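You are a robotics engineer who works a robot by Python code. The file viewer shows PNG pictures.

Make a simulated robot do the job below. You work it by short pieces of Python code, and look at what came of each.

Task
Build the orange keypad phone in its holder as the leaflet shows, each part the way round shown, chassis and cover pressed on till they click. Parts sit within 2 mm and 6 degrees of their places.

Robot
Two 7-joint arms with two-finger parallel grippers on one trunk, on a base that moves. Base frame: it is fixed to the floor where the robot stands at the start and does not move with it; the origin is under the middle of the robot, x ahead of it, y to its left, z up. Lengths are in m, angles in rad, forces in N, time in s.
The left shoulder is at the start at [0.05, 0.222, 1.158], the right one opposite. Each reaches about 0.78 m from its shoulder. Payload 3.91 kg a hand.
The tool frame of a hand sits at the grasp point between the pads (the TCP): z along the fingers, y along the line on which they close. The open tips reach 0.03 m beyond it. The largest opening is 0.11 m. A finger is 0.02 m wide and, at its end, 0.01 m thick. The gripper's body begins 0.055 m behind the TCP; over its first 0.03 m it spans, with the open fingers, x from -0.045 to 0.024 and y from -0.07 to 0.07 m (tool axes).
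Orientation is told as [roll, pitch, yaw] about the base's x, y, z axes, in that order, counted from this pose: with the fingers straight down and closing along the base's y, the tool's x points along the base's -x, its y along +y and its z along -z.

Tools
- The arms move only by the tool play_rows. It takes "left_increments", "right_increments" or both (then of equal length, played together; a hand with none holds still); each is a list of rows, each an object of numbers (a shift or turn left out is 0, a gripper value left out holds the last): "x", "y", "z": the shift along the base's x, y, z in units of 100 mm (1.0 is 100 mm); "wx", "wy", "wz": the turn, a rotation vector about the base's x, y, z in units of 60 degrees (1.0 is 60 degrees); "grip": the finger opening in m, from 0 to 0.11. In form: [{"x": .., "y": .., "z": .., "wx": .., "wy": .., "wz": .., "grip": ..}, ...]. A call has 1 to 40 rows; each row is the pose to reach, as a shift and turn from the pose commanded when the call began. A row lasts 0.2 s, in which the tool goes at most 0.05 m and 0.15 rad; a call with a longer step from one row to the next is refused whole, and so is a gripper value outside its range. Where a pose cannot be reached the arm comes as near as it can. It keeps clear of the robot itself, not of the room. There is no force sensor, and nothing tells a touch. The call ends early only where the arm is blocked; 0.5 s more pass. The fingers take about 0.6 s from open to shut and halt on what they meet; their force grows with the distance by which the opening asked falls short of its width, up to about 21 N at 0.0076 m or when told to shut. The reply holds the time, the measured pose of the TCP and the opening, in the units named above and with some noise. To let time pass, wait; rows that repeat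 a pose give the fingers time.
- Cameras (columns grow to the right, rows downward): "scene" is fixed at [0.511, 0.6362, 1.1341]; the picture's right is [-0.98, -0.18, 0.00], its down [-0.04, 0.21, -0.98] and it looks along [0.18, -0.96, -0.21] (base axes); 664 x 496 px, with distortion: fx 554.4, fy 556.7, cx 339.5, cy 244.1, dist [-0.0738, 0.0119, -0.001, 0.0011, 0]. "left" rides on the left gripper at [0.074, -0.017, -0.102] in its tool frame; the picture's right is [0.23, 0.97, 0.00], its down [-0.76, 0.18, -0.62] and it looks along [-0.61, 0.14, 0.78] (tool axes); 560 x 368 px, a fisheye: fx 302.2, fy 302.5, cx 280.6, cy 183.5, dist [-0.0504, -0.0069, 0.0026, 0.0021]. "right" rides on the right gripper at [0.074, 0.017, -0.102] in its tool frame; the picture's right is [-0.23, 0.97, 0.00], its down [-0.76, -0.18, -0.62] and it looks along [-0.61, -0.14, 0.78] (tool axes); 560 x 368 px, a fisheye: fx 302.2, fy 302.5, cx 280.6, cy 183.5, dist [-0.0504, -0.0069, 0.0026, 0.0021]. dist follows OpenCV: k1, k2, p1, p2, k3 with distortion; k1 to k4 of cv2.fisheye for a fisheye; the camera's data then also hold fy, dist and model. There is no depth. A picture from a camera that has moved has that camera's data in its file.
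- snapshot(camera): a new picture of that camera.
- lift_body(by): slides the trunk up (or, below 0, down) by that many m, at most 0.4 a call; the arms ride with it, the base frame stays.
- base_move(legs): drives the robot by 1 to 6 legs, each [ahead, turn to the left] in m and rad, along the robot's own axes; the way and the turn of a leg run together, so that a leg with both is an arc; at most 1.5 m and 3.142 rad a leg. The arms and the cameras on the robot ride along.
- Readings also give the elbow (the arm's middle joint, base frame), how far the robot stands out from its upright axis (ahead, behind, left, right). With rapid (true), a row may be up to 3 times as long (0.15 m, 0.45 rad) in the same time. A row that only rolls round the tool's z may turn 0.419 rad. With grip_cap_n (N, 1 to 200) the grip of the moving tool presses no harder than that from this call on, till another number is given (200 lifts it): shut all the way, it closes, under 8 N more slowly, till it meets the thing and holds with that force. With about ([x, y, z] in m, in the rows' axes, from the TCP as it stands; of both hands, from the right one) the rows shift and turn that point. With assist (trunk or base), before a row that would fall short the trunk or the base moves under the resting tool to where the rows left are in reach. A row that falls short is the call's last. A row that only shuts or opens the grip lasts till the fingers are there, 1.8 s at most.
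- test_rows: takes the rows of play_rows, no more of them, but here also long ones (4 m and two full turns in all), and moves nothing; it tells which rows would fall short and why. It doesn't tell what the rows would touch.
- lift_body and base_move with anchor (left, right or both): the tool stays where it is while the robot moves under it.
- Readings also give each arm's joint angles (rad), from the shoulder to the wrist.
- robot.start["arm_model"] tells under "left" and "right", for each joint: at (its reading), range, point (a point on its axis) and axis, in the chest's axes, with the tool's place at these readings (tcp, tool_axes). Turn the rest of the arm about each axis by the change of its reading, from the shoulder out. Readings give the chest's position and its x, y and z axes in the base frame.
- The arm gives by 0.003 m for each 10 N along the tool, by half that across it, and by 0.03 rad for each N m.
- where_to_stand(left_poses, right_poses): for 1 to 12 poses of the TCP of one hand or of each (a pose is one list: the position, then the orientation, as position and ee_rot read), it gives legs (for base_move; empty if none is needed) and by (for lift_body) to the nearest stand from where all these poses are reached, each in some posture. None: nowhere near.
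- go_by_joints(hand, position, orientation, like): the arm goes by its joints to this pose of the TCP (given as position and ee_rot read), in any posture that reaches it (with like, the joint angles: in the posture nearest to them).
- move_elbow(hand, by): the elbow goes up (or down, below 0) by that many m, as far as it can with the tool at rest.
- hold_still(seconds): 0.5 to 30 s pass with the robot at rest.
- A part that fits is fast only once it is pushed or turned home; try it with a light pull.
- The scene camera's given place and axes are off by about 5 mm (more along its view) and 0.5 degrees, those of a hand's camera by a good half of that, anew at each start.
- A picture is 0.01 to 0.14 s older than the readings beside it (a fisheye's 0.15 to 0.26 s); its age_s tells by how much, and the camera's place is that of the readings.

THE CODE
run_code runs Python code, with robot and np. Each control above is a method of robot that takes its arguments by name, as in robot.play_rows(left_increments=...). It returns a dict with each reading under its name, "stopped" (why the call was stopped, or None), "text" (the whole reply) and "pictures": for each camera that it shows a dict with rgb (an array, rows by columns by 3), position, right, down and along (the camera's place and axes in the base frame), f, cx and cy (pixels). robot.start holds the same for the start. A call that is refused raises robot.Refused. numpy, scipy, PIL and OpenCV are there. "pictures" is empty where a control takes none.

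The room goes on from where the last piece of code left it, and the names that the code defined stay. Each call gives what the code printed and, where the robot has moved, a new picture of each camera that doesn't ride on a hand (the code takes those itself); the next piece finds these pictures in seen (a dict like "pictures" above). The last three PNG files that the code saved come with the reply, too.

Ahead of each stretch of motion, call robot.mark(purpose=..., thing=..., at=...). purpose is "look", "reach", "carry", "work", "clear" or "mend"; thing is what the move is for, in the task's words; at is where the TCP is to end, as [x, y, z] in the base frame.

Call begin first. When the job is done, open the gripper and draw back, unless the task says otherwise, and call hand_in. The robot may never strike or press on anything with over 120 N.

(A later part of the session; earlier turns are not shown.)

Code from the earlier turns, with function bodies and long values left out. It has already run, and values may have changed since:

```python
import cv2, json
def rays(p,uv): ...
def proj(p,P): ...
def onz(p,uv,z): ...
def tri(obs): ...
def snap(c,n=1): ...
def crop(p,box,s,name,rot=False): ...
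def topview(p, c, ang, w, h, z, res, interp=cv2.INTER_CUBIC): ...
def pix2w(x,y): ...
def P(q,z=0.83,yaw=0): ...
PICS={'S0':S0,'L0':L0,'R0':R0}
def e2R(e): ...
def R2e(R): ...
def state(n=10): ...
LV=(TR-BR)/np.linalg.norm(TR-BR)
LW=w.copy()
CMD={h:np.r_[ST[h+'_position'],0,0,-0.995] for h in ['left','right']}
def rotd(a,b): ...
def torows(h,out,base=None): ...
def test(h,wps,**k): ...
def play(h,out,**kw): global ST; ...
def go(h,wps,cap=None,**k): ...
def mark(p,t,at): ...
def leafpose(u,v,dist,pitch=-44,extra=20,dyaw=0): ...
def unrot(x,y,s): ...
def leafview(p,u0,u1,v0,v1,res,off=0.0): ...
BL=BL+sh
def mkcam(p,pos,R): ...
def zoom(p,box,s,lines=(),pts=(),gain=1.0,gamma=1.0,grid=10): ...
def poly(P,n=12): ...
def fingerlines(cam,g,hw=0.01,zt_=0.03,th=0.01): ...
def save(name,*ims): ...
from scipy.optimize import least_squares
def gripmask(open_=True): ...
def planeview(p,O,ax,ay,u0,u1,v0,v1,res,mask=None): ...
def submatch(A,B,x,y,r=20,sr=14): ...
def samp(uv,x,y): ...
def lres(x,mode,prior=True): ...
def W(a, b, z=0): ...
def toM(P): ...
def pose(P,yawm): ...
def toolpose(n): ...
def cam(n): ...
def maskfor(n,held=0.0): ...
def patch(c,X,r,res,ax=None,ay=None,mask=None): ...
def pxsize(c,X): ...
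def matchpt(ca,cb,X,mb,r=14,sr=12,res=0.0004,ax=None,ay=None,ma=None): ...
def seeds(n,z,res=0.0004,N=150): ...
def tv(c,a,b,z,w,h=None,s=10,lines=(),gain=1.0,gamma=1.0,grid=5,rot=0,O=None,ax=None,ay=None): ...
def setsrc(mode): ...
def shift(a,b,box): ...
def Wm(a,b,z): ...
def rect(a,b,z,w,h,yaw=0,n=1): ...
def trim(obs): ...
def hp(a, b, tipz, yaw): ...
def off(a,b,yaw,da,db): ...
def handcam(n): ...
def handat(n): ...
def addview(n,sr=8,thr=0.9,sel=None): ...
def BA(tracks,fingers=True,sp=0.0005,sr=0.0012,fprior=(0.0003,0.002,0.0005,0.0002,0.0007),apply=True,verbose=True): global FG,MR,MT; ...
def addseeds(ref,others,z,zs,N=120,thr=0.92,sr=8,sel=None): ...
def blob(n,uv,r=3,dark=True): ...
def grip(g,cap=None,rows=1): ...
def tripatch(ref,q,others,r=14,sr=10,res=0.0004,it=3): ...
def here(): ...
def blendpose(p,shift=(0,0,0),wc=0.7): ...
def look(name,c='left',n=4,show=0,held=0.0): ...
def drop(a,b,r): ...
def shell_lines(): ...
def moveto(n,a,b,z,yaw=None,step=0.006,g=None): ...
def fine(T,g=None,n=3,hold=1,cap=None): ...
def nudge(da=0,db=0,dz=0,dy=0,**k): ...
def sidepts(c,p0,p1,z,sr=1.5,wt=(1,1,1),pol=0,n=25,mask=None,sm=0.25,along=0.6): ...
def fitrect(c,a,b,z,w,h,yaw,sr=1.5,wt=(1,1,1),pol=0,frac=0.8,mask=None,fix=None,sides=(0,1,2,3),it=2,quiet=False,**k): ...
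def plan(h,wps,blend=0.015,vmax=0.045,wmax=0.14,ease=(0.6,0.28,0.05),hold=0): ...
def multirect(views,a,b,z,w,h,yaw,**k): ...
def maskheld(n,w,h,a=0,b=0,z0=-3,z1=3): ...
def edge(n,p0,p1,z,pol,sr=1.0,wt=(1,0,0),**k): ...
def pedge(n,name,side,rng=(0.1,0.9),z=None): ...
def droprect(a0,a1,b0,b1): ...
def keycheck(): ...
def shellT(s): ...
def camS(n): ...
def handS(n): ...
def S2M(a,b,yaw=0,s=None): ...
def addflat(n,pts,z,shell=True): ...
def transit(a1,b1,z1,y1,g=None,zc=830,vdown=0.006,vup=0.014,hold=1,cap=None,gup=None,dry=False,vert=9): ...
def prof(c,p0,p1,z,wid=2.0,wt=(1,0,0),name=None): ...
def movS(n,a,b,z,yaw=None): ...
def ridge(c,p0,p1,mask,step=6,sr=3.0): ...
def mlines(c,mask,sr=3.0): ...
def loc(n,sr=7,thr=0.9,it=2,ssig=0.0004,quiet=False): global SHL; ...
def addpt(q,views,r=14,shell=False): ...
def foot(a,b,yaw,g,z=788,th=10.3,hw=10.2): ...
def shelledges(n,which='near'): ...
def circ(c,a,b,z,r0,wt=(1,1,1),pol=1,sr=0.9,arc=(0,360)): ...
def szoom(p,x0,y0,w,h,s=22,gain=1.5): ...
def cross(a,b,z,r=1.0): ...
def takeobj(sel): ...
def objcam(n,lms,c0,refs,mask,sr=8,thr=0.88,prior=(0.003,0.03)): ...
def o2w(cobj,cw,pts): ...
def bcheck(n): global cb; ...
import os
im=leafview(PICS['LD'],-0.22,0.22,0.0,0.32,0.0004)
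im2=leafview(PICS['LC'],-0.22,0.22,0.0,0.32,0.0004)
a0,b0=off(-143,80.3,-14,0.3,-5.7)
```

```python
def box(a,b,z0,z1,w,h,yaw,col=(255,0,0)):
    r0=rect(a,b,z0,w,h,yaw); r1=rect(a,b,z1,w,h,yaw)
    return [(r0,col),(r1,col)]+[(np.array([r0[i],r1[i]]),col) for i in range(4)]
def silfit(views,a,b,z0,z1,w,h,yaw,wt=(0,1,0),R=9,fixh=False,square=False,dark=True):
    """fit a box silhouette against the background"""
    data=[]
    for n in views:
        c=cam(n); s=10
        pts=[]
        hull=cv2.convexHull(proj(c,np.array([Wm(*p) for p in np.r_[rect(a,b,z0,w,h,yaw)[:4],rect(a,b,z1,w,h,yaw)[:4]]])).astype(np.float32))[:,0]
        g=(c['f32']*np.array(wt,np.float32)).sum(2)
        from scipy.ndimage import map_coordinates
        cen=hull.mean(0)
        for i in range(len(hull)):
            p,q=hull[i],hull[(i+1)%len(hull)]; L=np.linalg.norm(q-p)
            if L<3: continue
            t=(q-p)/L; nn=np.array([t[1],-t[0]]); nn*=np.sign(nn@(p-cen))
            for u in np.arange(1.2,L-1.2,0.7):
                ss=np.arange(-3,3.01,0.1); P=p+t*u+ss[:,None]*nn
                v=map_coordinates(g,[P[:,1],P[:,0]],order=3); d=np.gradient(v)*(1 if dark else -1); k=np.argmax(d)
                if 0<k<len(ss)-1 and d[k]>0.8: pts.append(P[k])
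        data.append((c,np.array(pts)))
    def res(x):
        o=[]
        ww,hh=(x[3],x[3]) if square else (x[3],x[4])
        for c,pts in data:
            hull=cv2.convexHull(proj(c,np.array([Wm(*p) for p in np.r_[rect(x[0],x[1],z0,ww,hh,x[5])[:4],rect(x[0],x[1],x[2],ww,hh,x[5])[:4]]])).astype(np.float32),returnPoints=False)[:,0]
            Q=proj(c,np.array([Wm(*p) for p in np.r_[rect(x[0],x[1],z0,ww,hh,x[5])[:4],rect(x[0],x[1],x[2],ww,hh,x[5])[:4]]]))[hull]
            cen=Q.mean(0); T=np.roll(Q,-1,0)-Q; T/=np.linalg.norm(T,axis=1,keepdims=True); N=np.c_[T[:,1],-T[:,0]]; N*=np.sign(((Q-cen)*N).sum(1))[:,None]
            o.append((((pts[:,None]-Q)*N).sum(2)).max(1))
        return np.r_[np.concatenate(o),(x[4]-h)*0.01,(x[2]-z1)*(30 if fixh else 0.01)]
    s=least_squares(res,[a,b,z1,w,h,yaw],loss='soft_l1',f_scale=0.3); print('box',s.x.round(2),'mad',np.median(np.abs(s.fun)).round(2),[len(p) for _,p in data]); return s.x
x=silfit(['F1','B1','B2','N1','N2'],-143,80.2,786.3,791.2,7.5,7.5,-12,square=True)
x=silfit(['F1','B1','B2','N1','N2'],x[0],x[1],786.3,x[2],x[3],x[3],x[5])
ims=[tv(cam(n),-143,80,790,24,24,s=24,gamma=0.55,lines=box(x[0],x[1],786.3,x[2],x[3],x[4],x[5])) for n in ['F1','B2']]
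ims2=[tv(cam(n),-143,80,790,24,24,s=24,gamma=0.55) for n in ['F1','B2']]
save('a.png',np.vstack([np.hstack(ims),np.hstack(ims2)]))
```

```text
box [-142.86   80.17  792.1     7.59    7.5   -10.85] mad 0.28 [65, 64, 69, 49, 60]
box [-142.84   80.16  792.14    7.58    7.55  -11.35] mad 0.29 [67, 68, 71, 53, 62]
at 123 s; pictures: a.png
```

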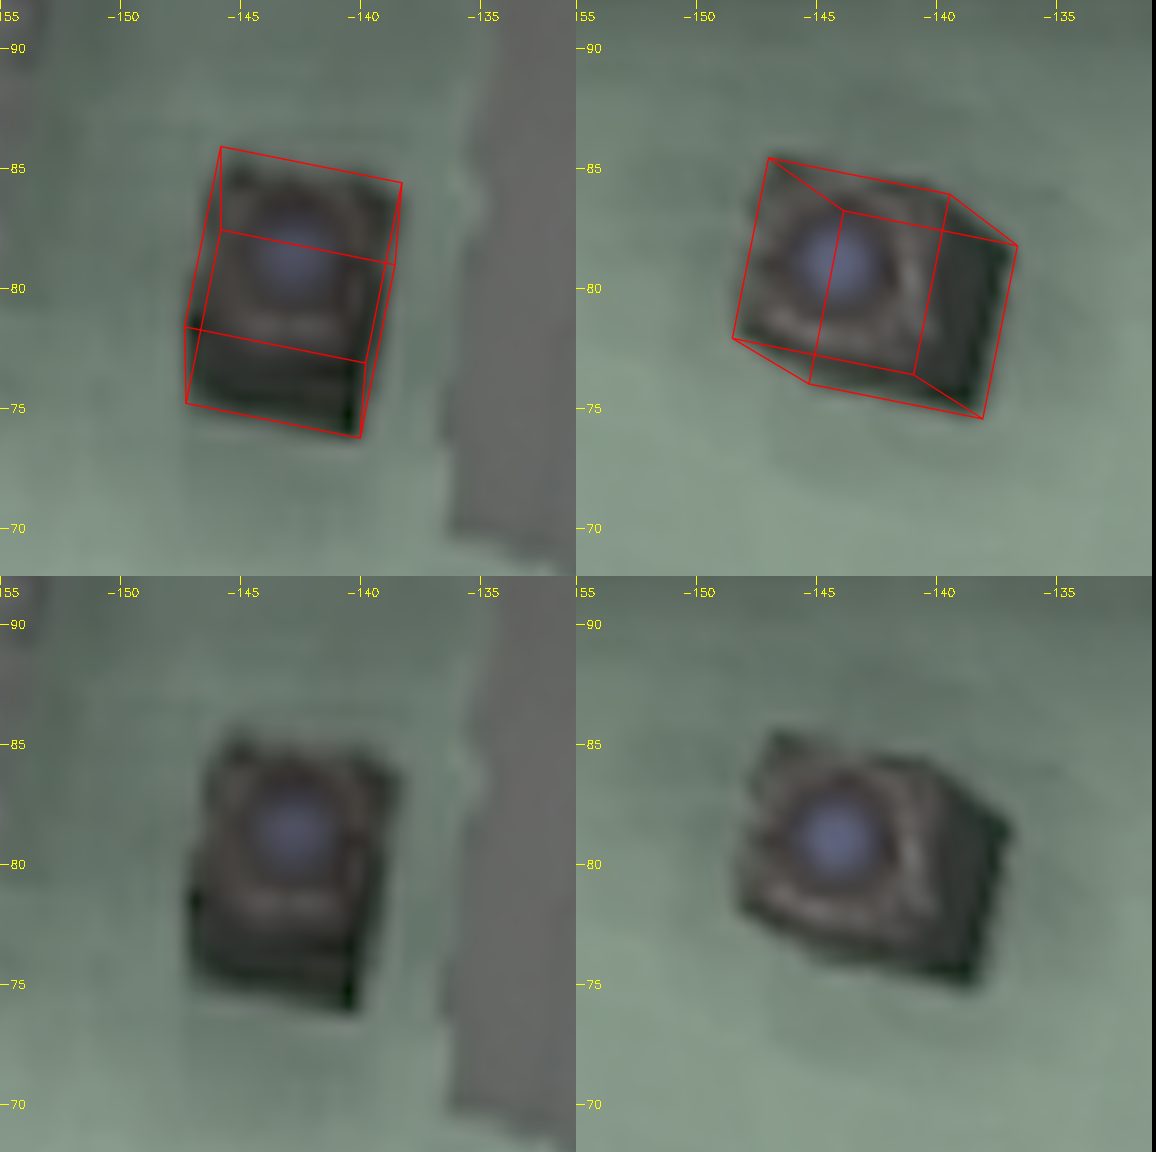

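```python
a0,b0=off(-142.85,80.17,-11.3,0.3,-5.0)
r=fine(moveto('F1',a0,b0,790.0,-11.3),n=5,hold=2)
look('F2'); h=loc('F2')
def inhand(n,a,b,yaw=0):
    h=handat(n); d=np.array([a-h[0],b-h[1]]); c,s=np.cos(np.radians(h[3])),np.sin(np.radians(h[3]))
    return np.round([d[0]*c+d[1]*s,-d[0]*s+d[1]*c,yaw-h[3]],2)
print(inhand('F2',-142.85,80.17,-11.3))
save('a.png',tv(cam('F2'),-143,78,790,40,40,s=20,gamma=0.55,lines=box(-142.85,80.17,786.3,792.1,7.6,7.6,-11.3)))
```

```text
t=124.7 n=7 err mm [ 0.3  0.4 -0.6] rot [-0.001  0.001 -0.001] gap 0.0137 q [1.36, 1.56, -1.861, 1.787, -1.688, 1.082, -2.304] stopped=None
F2: 9 lm (0 shell) lines L, med 0.18px sd [0.17 0.09 0.12] | hand [-143.18   74.51  789.87  -11.39   -0.07    0.01] | minus cmd [-0.08 -0.52 -0.72] -0.18 | shell [0.37 0.33] 0.00
[-0.79  5.61  0.09]
at 125 s; pictures: scene, a.png
```

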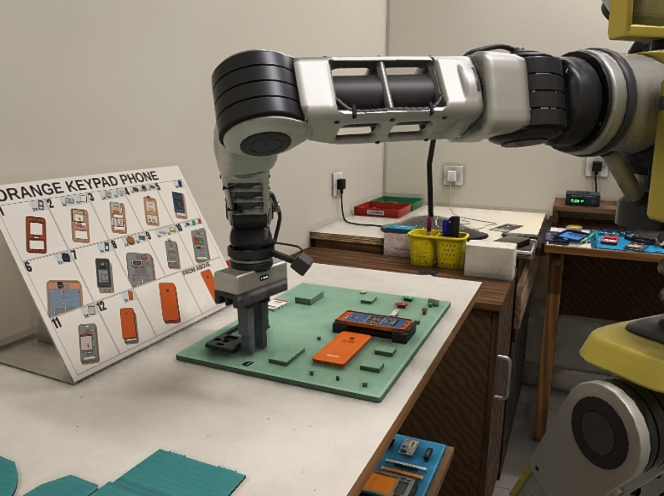

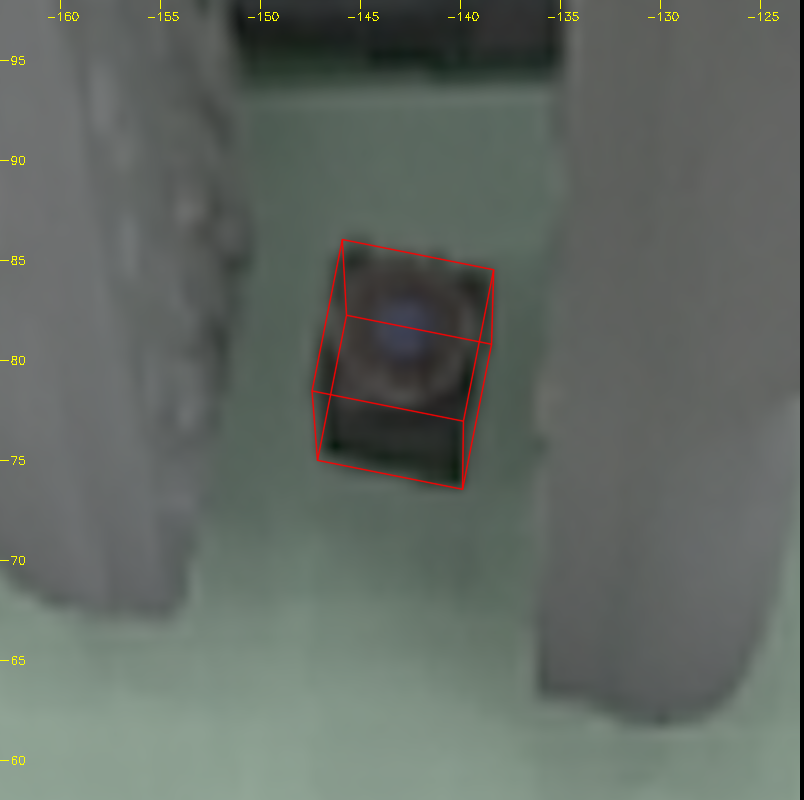

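```python
r=grip(0.0055,cap=2.5,rows=2)
look('F3',held=0.008); h=loc('F3')
save('a.png',tv(cam('F3'),-143,78,790,40,40,s=20,gamma=0.55,lines=box(-142.85,80.17,786.3,792.1,7.6,7.6,-11.3)))
```

```text
t=126.0 n=2 err mm [ 0.3  0.3 -0.6] rot [-0.001  0.001 -0.001] gap 0.0071 q [1.36, 1.56, -1.861, 1.787, -1.688, 1.082, -2.304] stopped=None
F3: 9 lm (0 shell) lines L, med 0.20px sd [0.16 0.09 0.12] | hand [-143.16   74.53  789.88  -11.39   -0.07    0.02] | minus cmd [-0.06 -0.5  -0.71] -0.18 | shell [0.37 0.33] 0.00
at 126 s; pictures: scene, a.png
```

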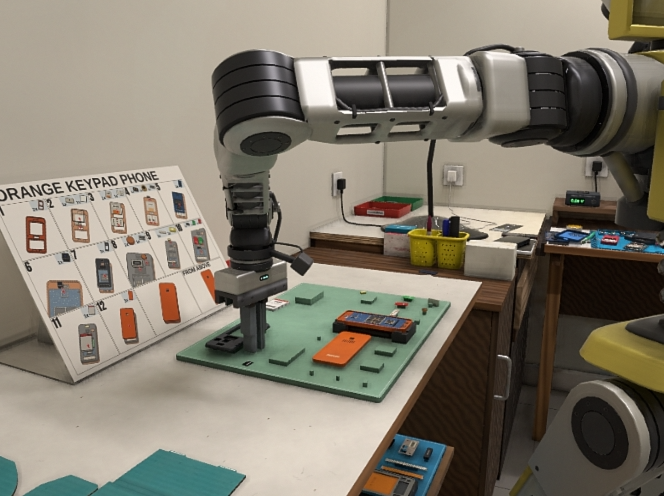

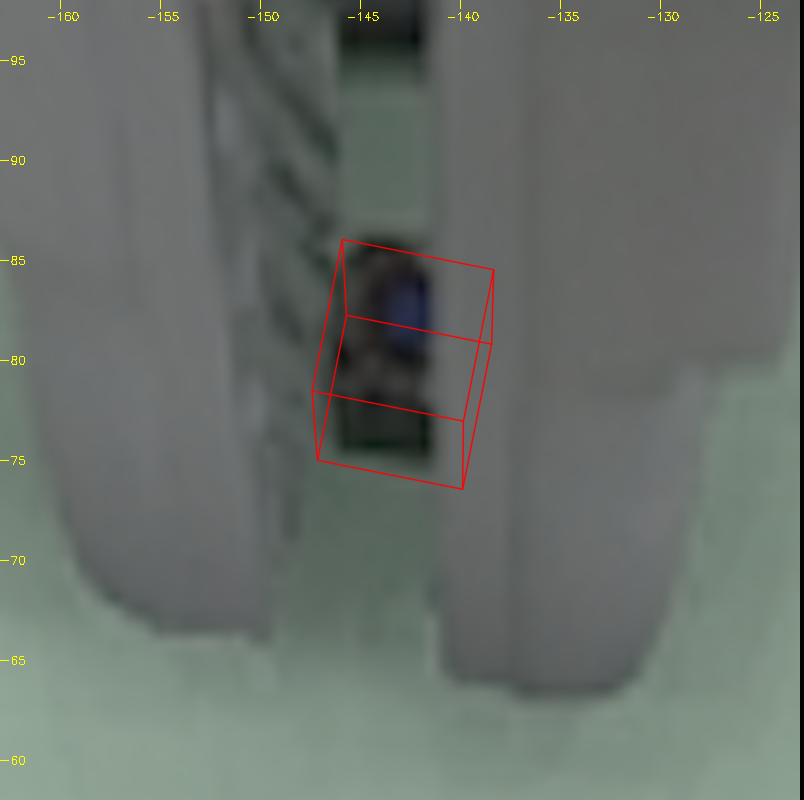

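```python
drop(-143,80,12)
a1,b1,y1=S2M(6.5,-36.05,0)
mark('carry','camera module',hp(a1,b1,810.3,y1))
r=transit(a1+0.3,b1-0.3,818.5,y1,zc=832)
look('F4',show=2.5,held=0.008); h=loc('F4'); print(handS('F4'))
save('a.png',tv(camS('F4'),6,-32,808.4,40,40,s=20,gamma=0.7,lines=[(rect(6.2,-30.45,808.4,8.5,8.5,0),(255,0,0))]),tv(handcam('F4'),0,3,0,40,40,s=20,gamma=0.55,lines=box(-0.3,5.6,-2.7,3.1,7.6,7.6,0)))
```

```text
t=129.1 n=13 err mm [ 1.4  0.7 -0.6] rot [ 0.004 -0.002  0.001] gap 0.0071 q [1.442, 1.213, -1.864, 2.094, -1.827, 1.243, -1.433] stopped=None
F4: 45 lm (13 shell) lines RN, med 0.14px sd [0.06 0.06 0.06] | hand [  6.69 -36.03 818.31  -0.14   0.18  -0.01] | minus cmd [-0.48 -0.01 -0.19] -0.14 | shell [0.35 0.29] -0.02
[  6.33 -36.32 818.31  -0.12   0.18  -0.01]
at 129 s; pictures: scene, F4.png, a.png
```

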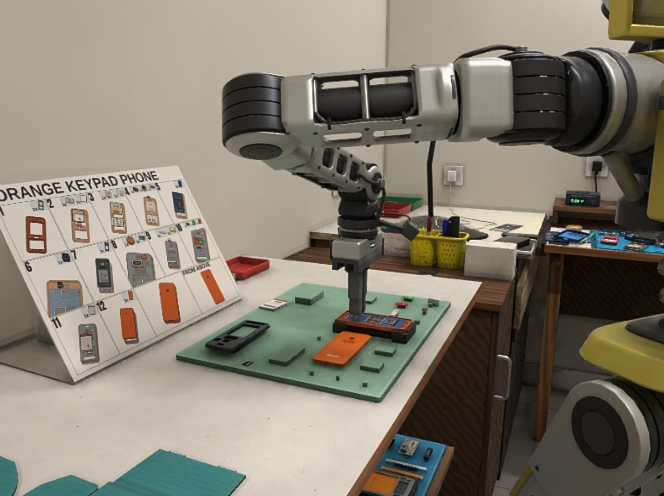

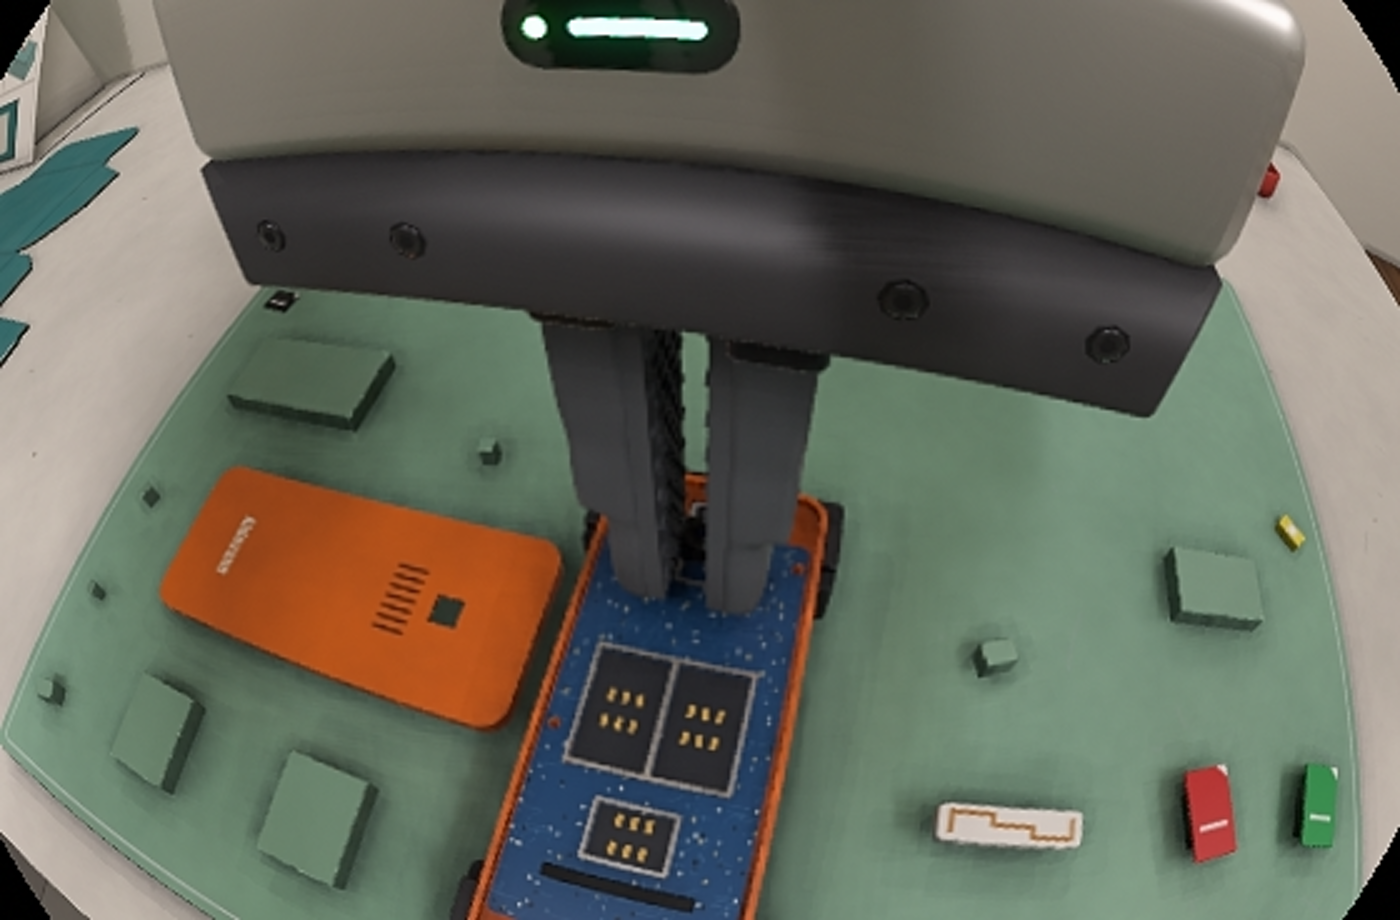

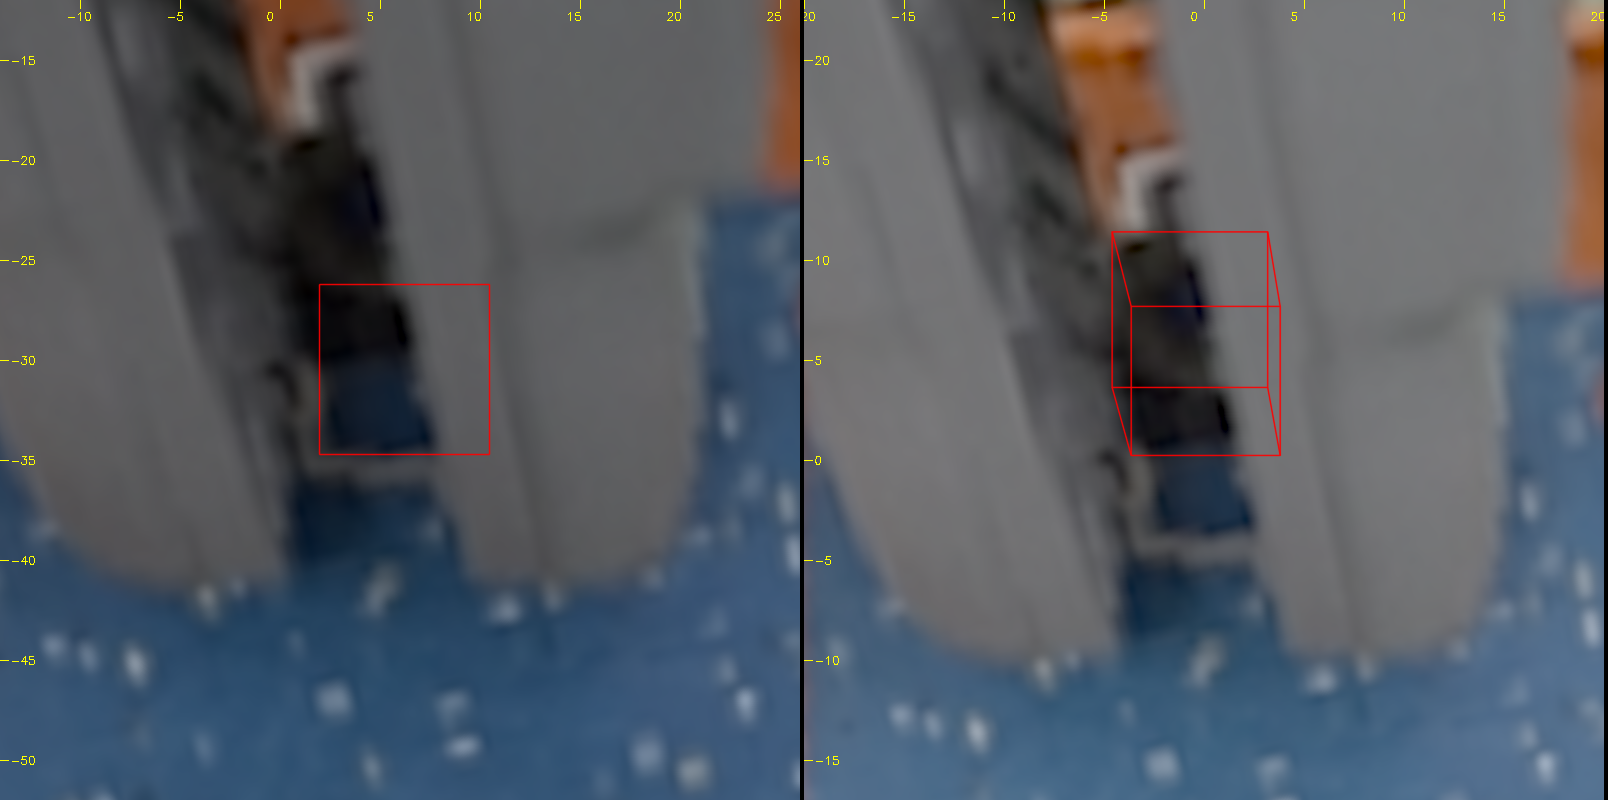

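```python
ims=[tv(handcam(n),-1,5,0,16,20,s=32,gamma=0.5,gain=g_,lines=box(-0.3,5.6,-3.6,2.2,7.6,7.6,0)) for n,g_ in [('F2',1.3),('F3',1.5),('F4',2.5)]]
ims2=[tv(handcam(n),-1,5,0,16,20,s=32,gamma=0.5,gain=g_) for n,g_ in [('F2',1.3),('F3',1.5),('F4',2.5)]]
save('a.png',np.vstack([np.hstack(ims),np.hstack(ims2)]))
```

```text
at 129 s; pictures: a.png
```

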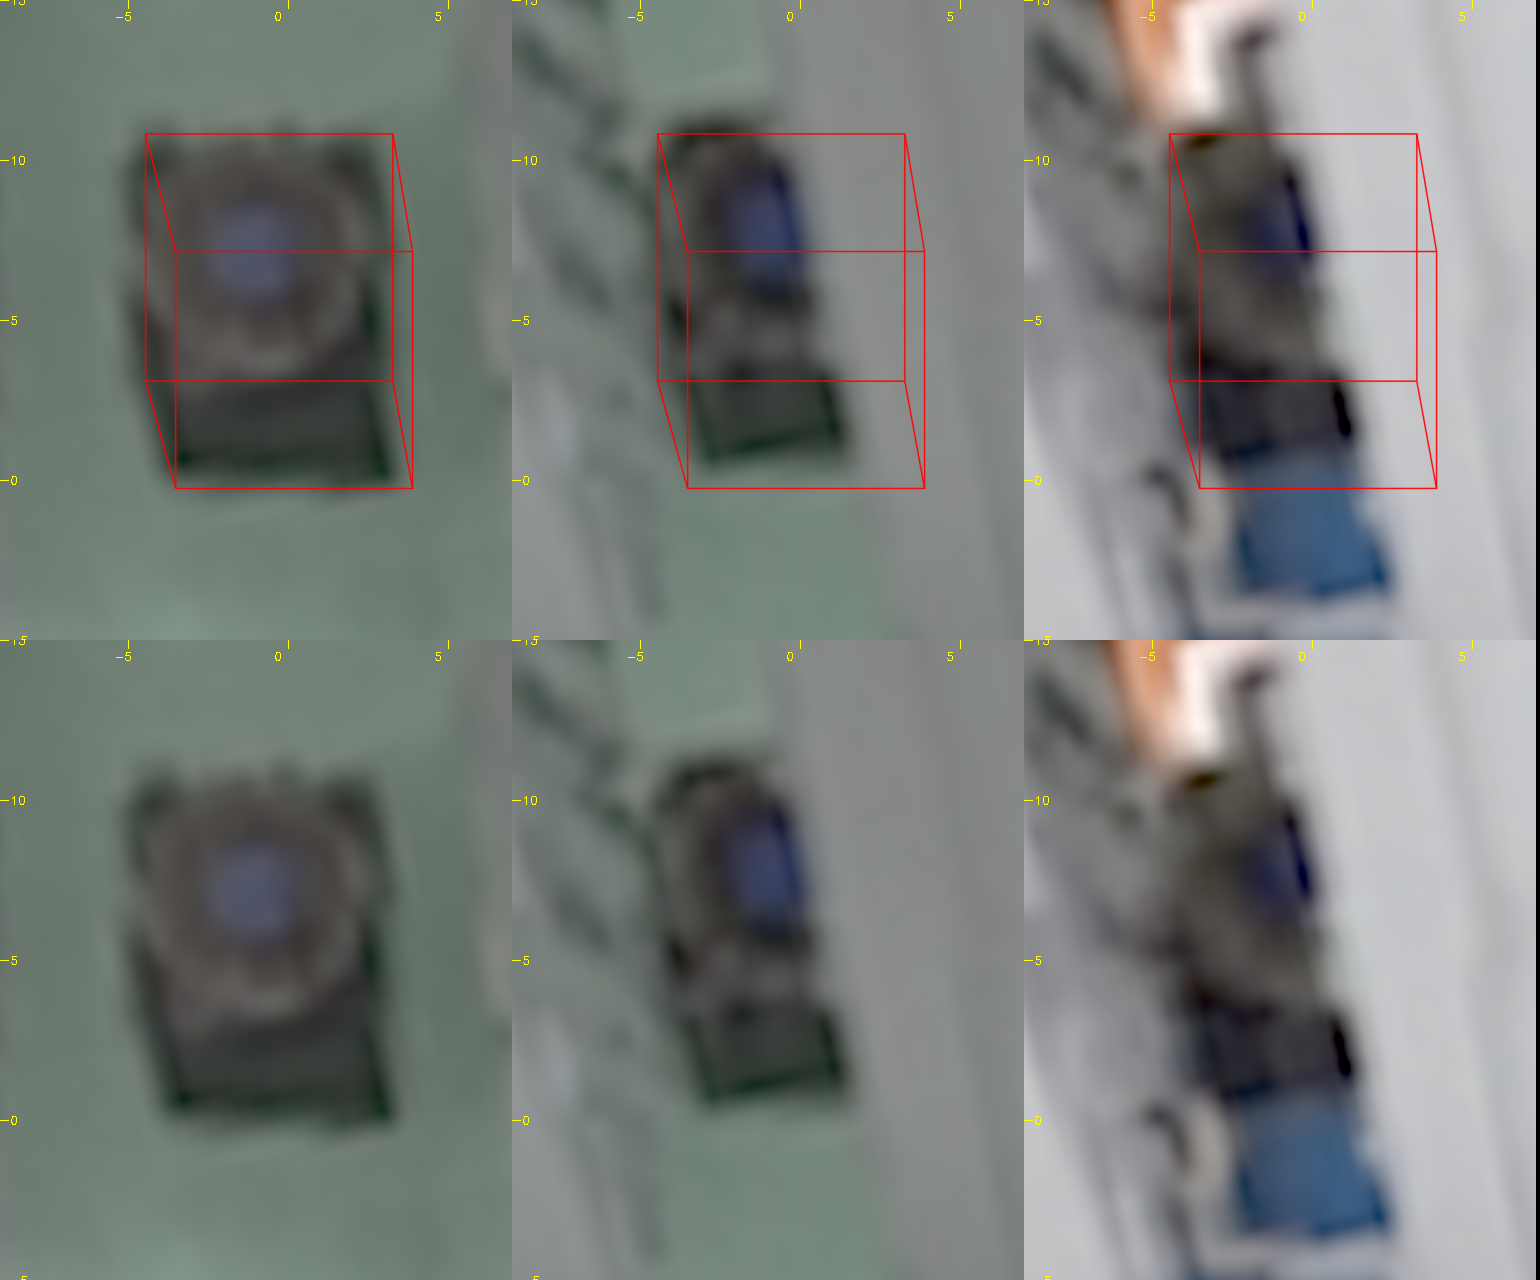

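```python
r=fine(movS('F4',6.5,-36.05,810.5,0),n=5,hold=2)
look('F5',held=0.008); h=loc('F5'); print(handS('F5'))
save('a.png',tv(camS('F5'),6,-32,808.4,24,24,s=30,gamma=0.5,gain=2,lines=[(rect(6.2,-30.45,808.4,8.5,8.5,0),(255,0,0))]),tv(handcam('F5'),-1,5,0,24,24,s=30,gamma=0.5,gain=2.5,lines=box(-0.3,5.6,-2.7,3.1,7.6,7.6,0)))
```

```text
t=130.6 n=7 err mm [ 0.8 -0.8 -0.1] rot [ 0.004 -0.002 -0.001] gap 0.0071 q [1.424, 1.204, -1.869, 2.082, -1.841, 1.225, -1.429] stopped=None
F5: 45 lm (13 shell) lines RN, med 0.15px sd [0.05 0.06 0.06] | hand [  6.75 -35.82 810.06  -0.12   0.21  -0.02] | minus cmd [-0.59 -0.07 -0.63] -0.24 | shell [0.39 0.41] -0.07
[  6.33 -36.23 810.06  -0.05   0.21  -0.02]
at 131 s; pictures: scene, a.png
```

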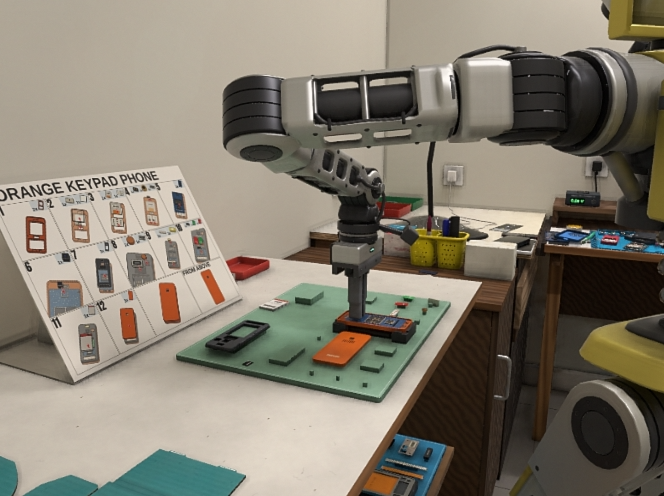

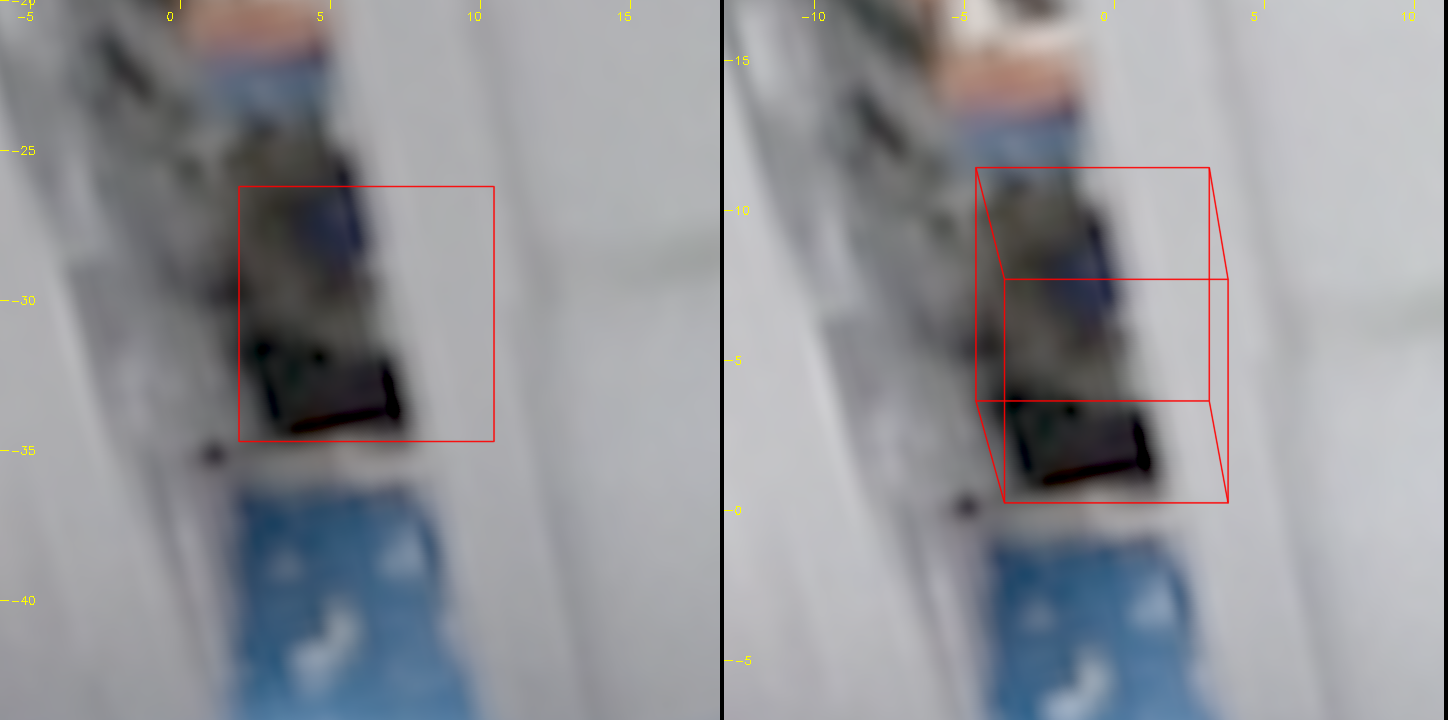

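```python
mark('clear','camera module',CMD['left'])
r=grip(0.0125,rows=2)
look('F6'); h=loc('F6'); print(handS('F6'))
save('a.png',tv(camS('F6'),6,-30,808.4,24,24,s=30,gamma=0.5,gain=2,lines=[(rect(6.2,-30.45,808.4,8.5,8.5,0),(255,0,0))]+box(6.2,-30.45,807.3,813.1,7.6,7.6,0,(0,255,0))),tv(camS('F6'),6,-30,808.4,24,24,s=30,gamma=0.5,gain=2))
```

```text
t=131.4 n=2 err mm [ 0.8 -0.8 -0.1] rot [ 0.004 -0.002 -0.001] gap 0.0121 q [1.424, 1.204, -1.869, 2.082, -1.841, 1.225, -1.429] stopped=None
F6: 45 lm (13 shell) lines RN, med 0.15px sd [0.05 0.06 0.05] | hand [  6.74 -35.9  810.1   -0.13   0.21  -0.01] | minus cmd [-0.6  -0.15 -0.59] -0.25 | shell [0.38 0.41] -0.06
[  6.33 -36.31 810.1   -0.07   0.21  -0.01]
at 131 s; pictures: scene, a.png
```

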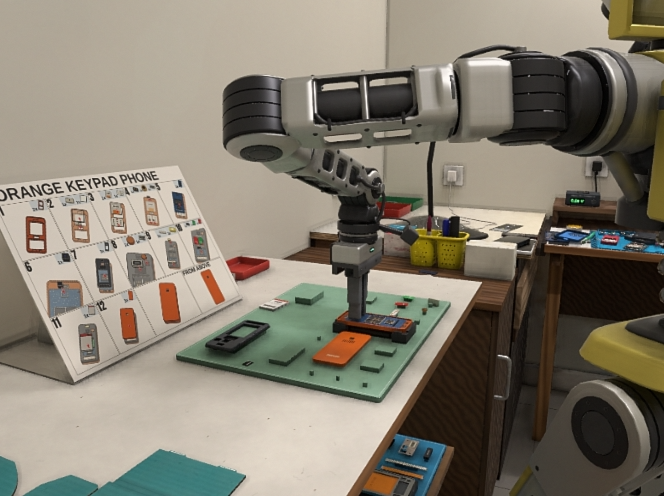

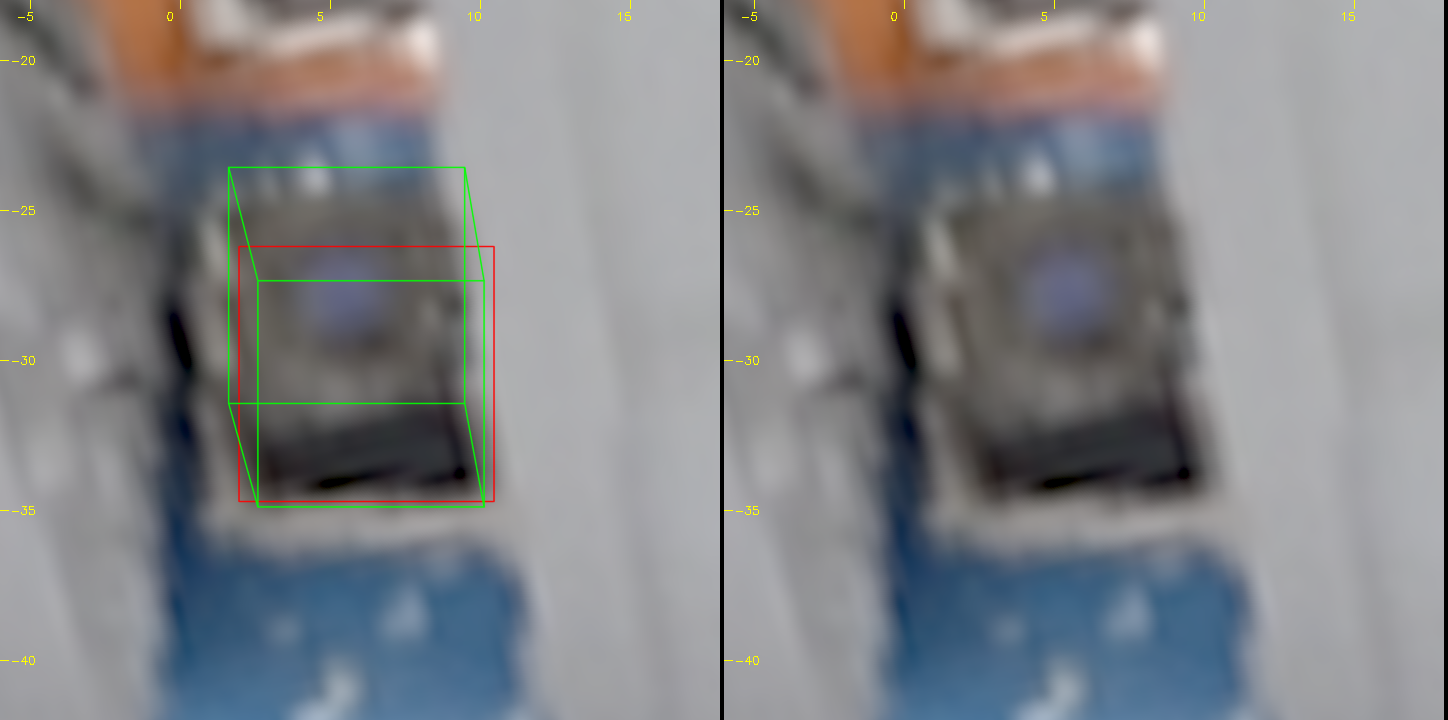

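```python
print(toM(BL)*1000, toM(BL+0.2*LW)*1000, toM(BL-0.05*LW)*1000)
ims=[tv(cam(n),-121,117,801,140,75,s=8,gamma=0.5,gain=1.3,grid=10) for n in ['B1','F1']]
save('a.png',np.vstack(ims))
snap_=seen['scene']; 
p=snap('scene',4); crop(p,(190,300,290,370),10,'b.png')
```

```text
[-335.91641146  248.28940421  786.        ] [-135.91951576  247.17508507  786.        ] [-385.91563539  248.567984    786.        ]
at 131 s; pictures: a.png, b.png
```

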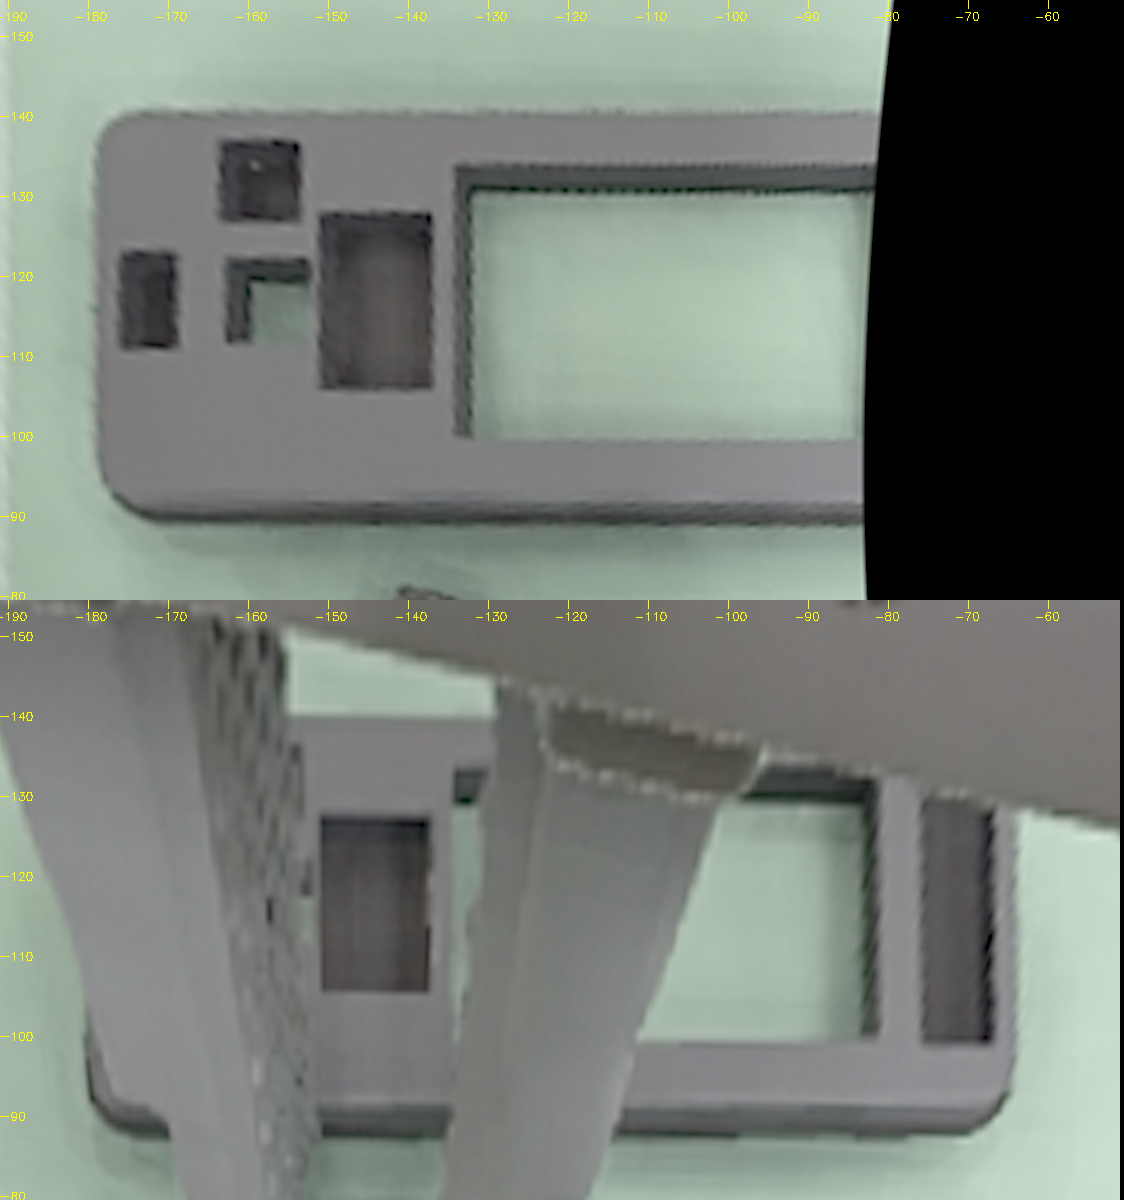

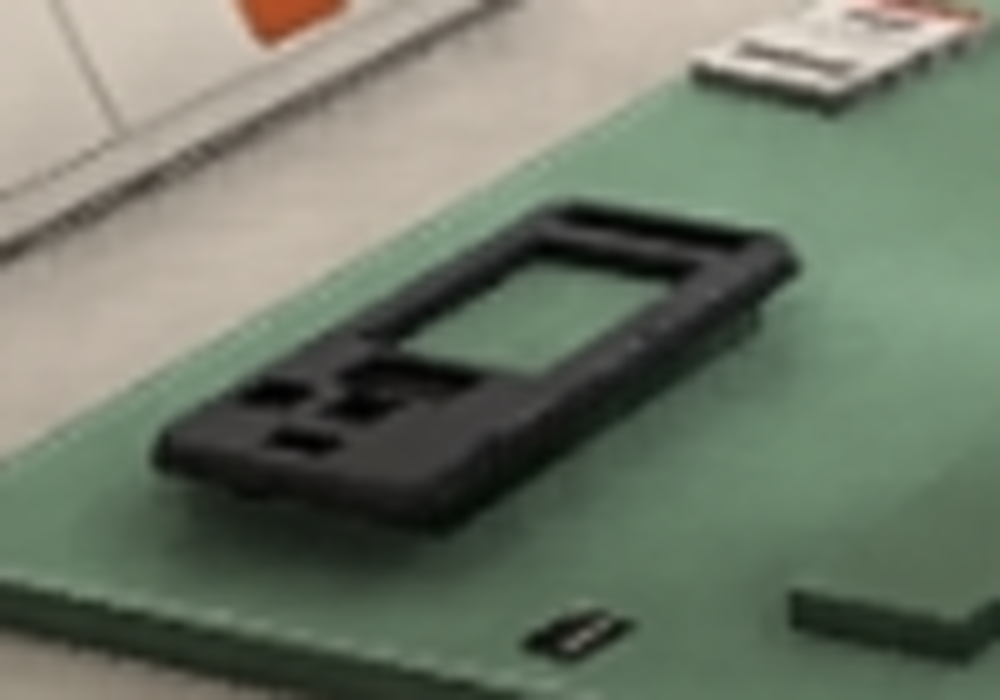

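```python
print(transit(-121.2,116.7,810,90,g=0.060,zc=832,dry=True))
mark('reach','chassis',hp(-121.5,117,798.7,90))
r=transit(-121.2,116.7,810,90,g=0.060,zc=832)
look('H1',show=2.5); h=loc('H1')
save('a.png',tv(cam('H1'),-121,117,801,140,75,s=10,gamma=0.5,gain=1.3,grid=10))
```

```text
17 rows: every row is in reach
{'stopped': None, 'text': 'every row is in reach', 'every row is in reach': '', 'pictures': {}}
t=135.3 n=18 err mm [ 1.3  0.1 -1.6] rot [ 0.001 -0.     0.001] gap 0.0597 q [1.346, 1.456, -1.751, 1.627, -1.625, 1.169, -0.607] stopped=None
H1: 17 lm (0 shell) lines F, med 0.57px sd [0.08 0.09 0.13] | hand [-121.48  117.47  808.61   89.91   -0.1    -0.  ] | minus cmd [-0.28  0.77 -1.39] -0.09 | shell [0.38 0.41] -0.06
at 135 s; pictures: scene, H1.png, a.png
```

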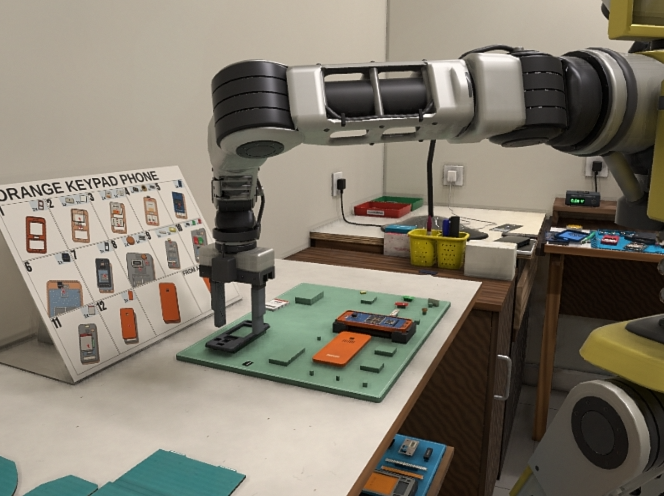

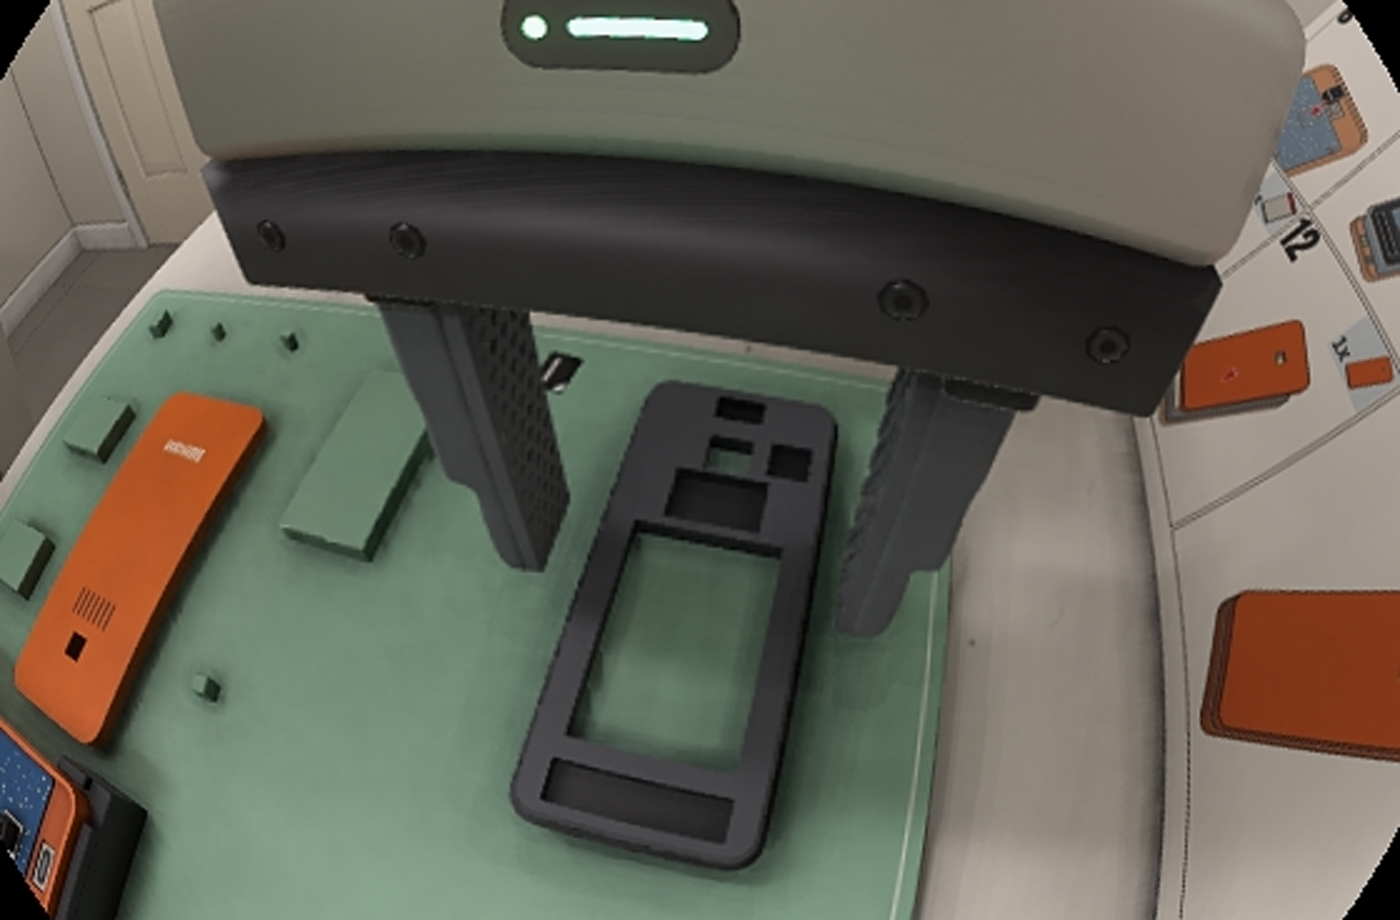

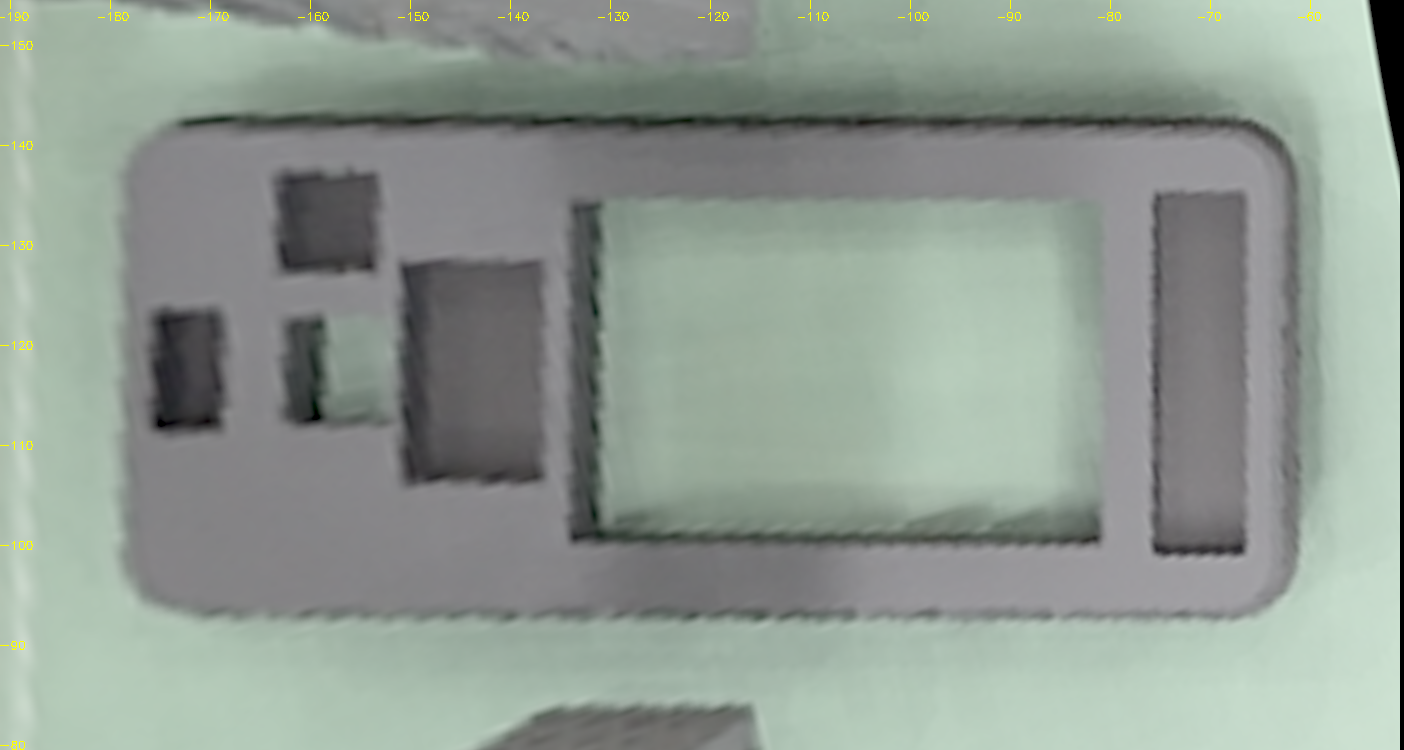

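```python
print(shell_lines())
```

```text
[(array([[ -1.95, -79.75, 806.3 ],
       [ 14.75, -79.75, 806.3 ],
       [ 14.75, -69.05, 806.3 ],
       [ -1.95, -69.05, 806.3 ],
       [ -1.95, -79.75, 806.3 ]]), (0, 255, 255)), (array([[ -14.9, -116.1,  806.3],
       [  27.7, -116.1,  806.3],
       [  27.7,  -81.5,  806.3],
       [ -14.9,  -81.5,  806.3],
       [ -14.9, -116.1,  806.3]]), (0, 255, 255)), (array([[-12.9 , -67.25, 806.3 ],
       [ 25.7 , -67.25, 806.3 ],
       [ 25.7 , -20.65, 806.3 ],
       [-12.9 , -20.65, 806.3 ],
       [-12.9 , -67.25, 806.3 ]]), (0, 255, 255)), (array([[ -0.3, -18.8, 806.3],
       [ 13.1, -18.8, 806.3],
       [ 13.1, -12.2, 806.3],
       [ -0.3, -12.2, 806.3],
       [ -0.3, -18.8, 806.3]]), (0, 255, 255)), (array([[  -4.4, -123.4,  806.3],
       [   5.1, -123.4,  806.3],
       [   5.1, -116.8,  806.3],
       [  -4.4, -116.8,  806.3],
       [  -4.4, -123.4,  806.3]]), (0, 255, 255)), (array([[  13.1, -123.4,  806.3],
       [  19.7, -123.4,  806.3],
       [  19.7, -116.8,  806.3],
       [  13.1, -116.8,  806.3],
       [  13.1, -123.4,  806.3]]), (0, 255, 255))]
at 135 s; pictures: none, as the robot has not moved
```

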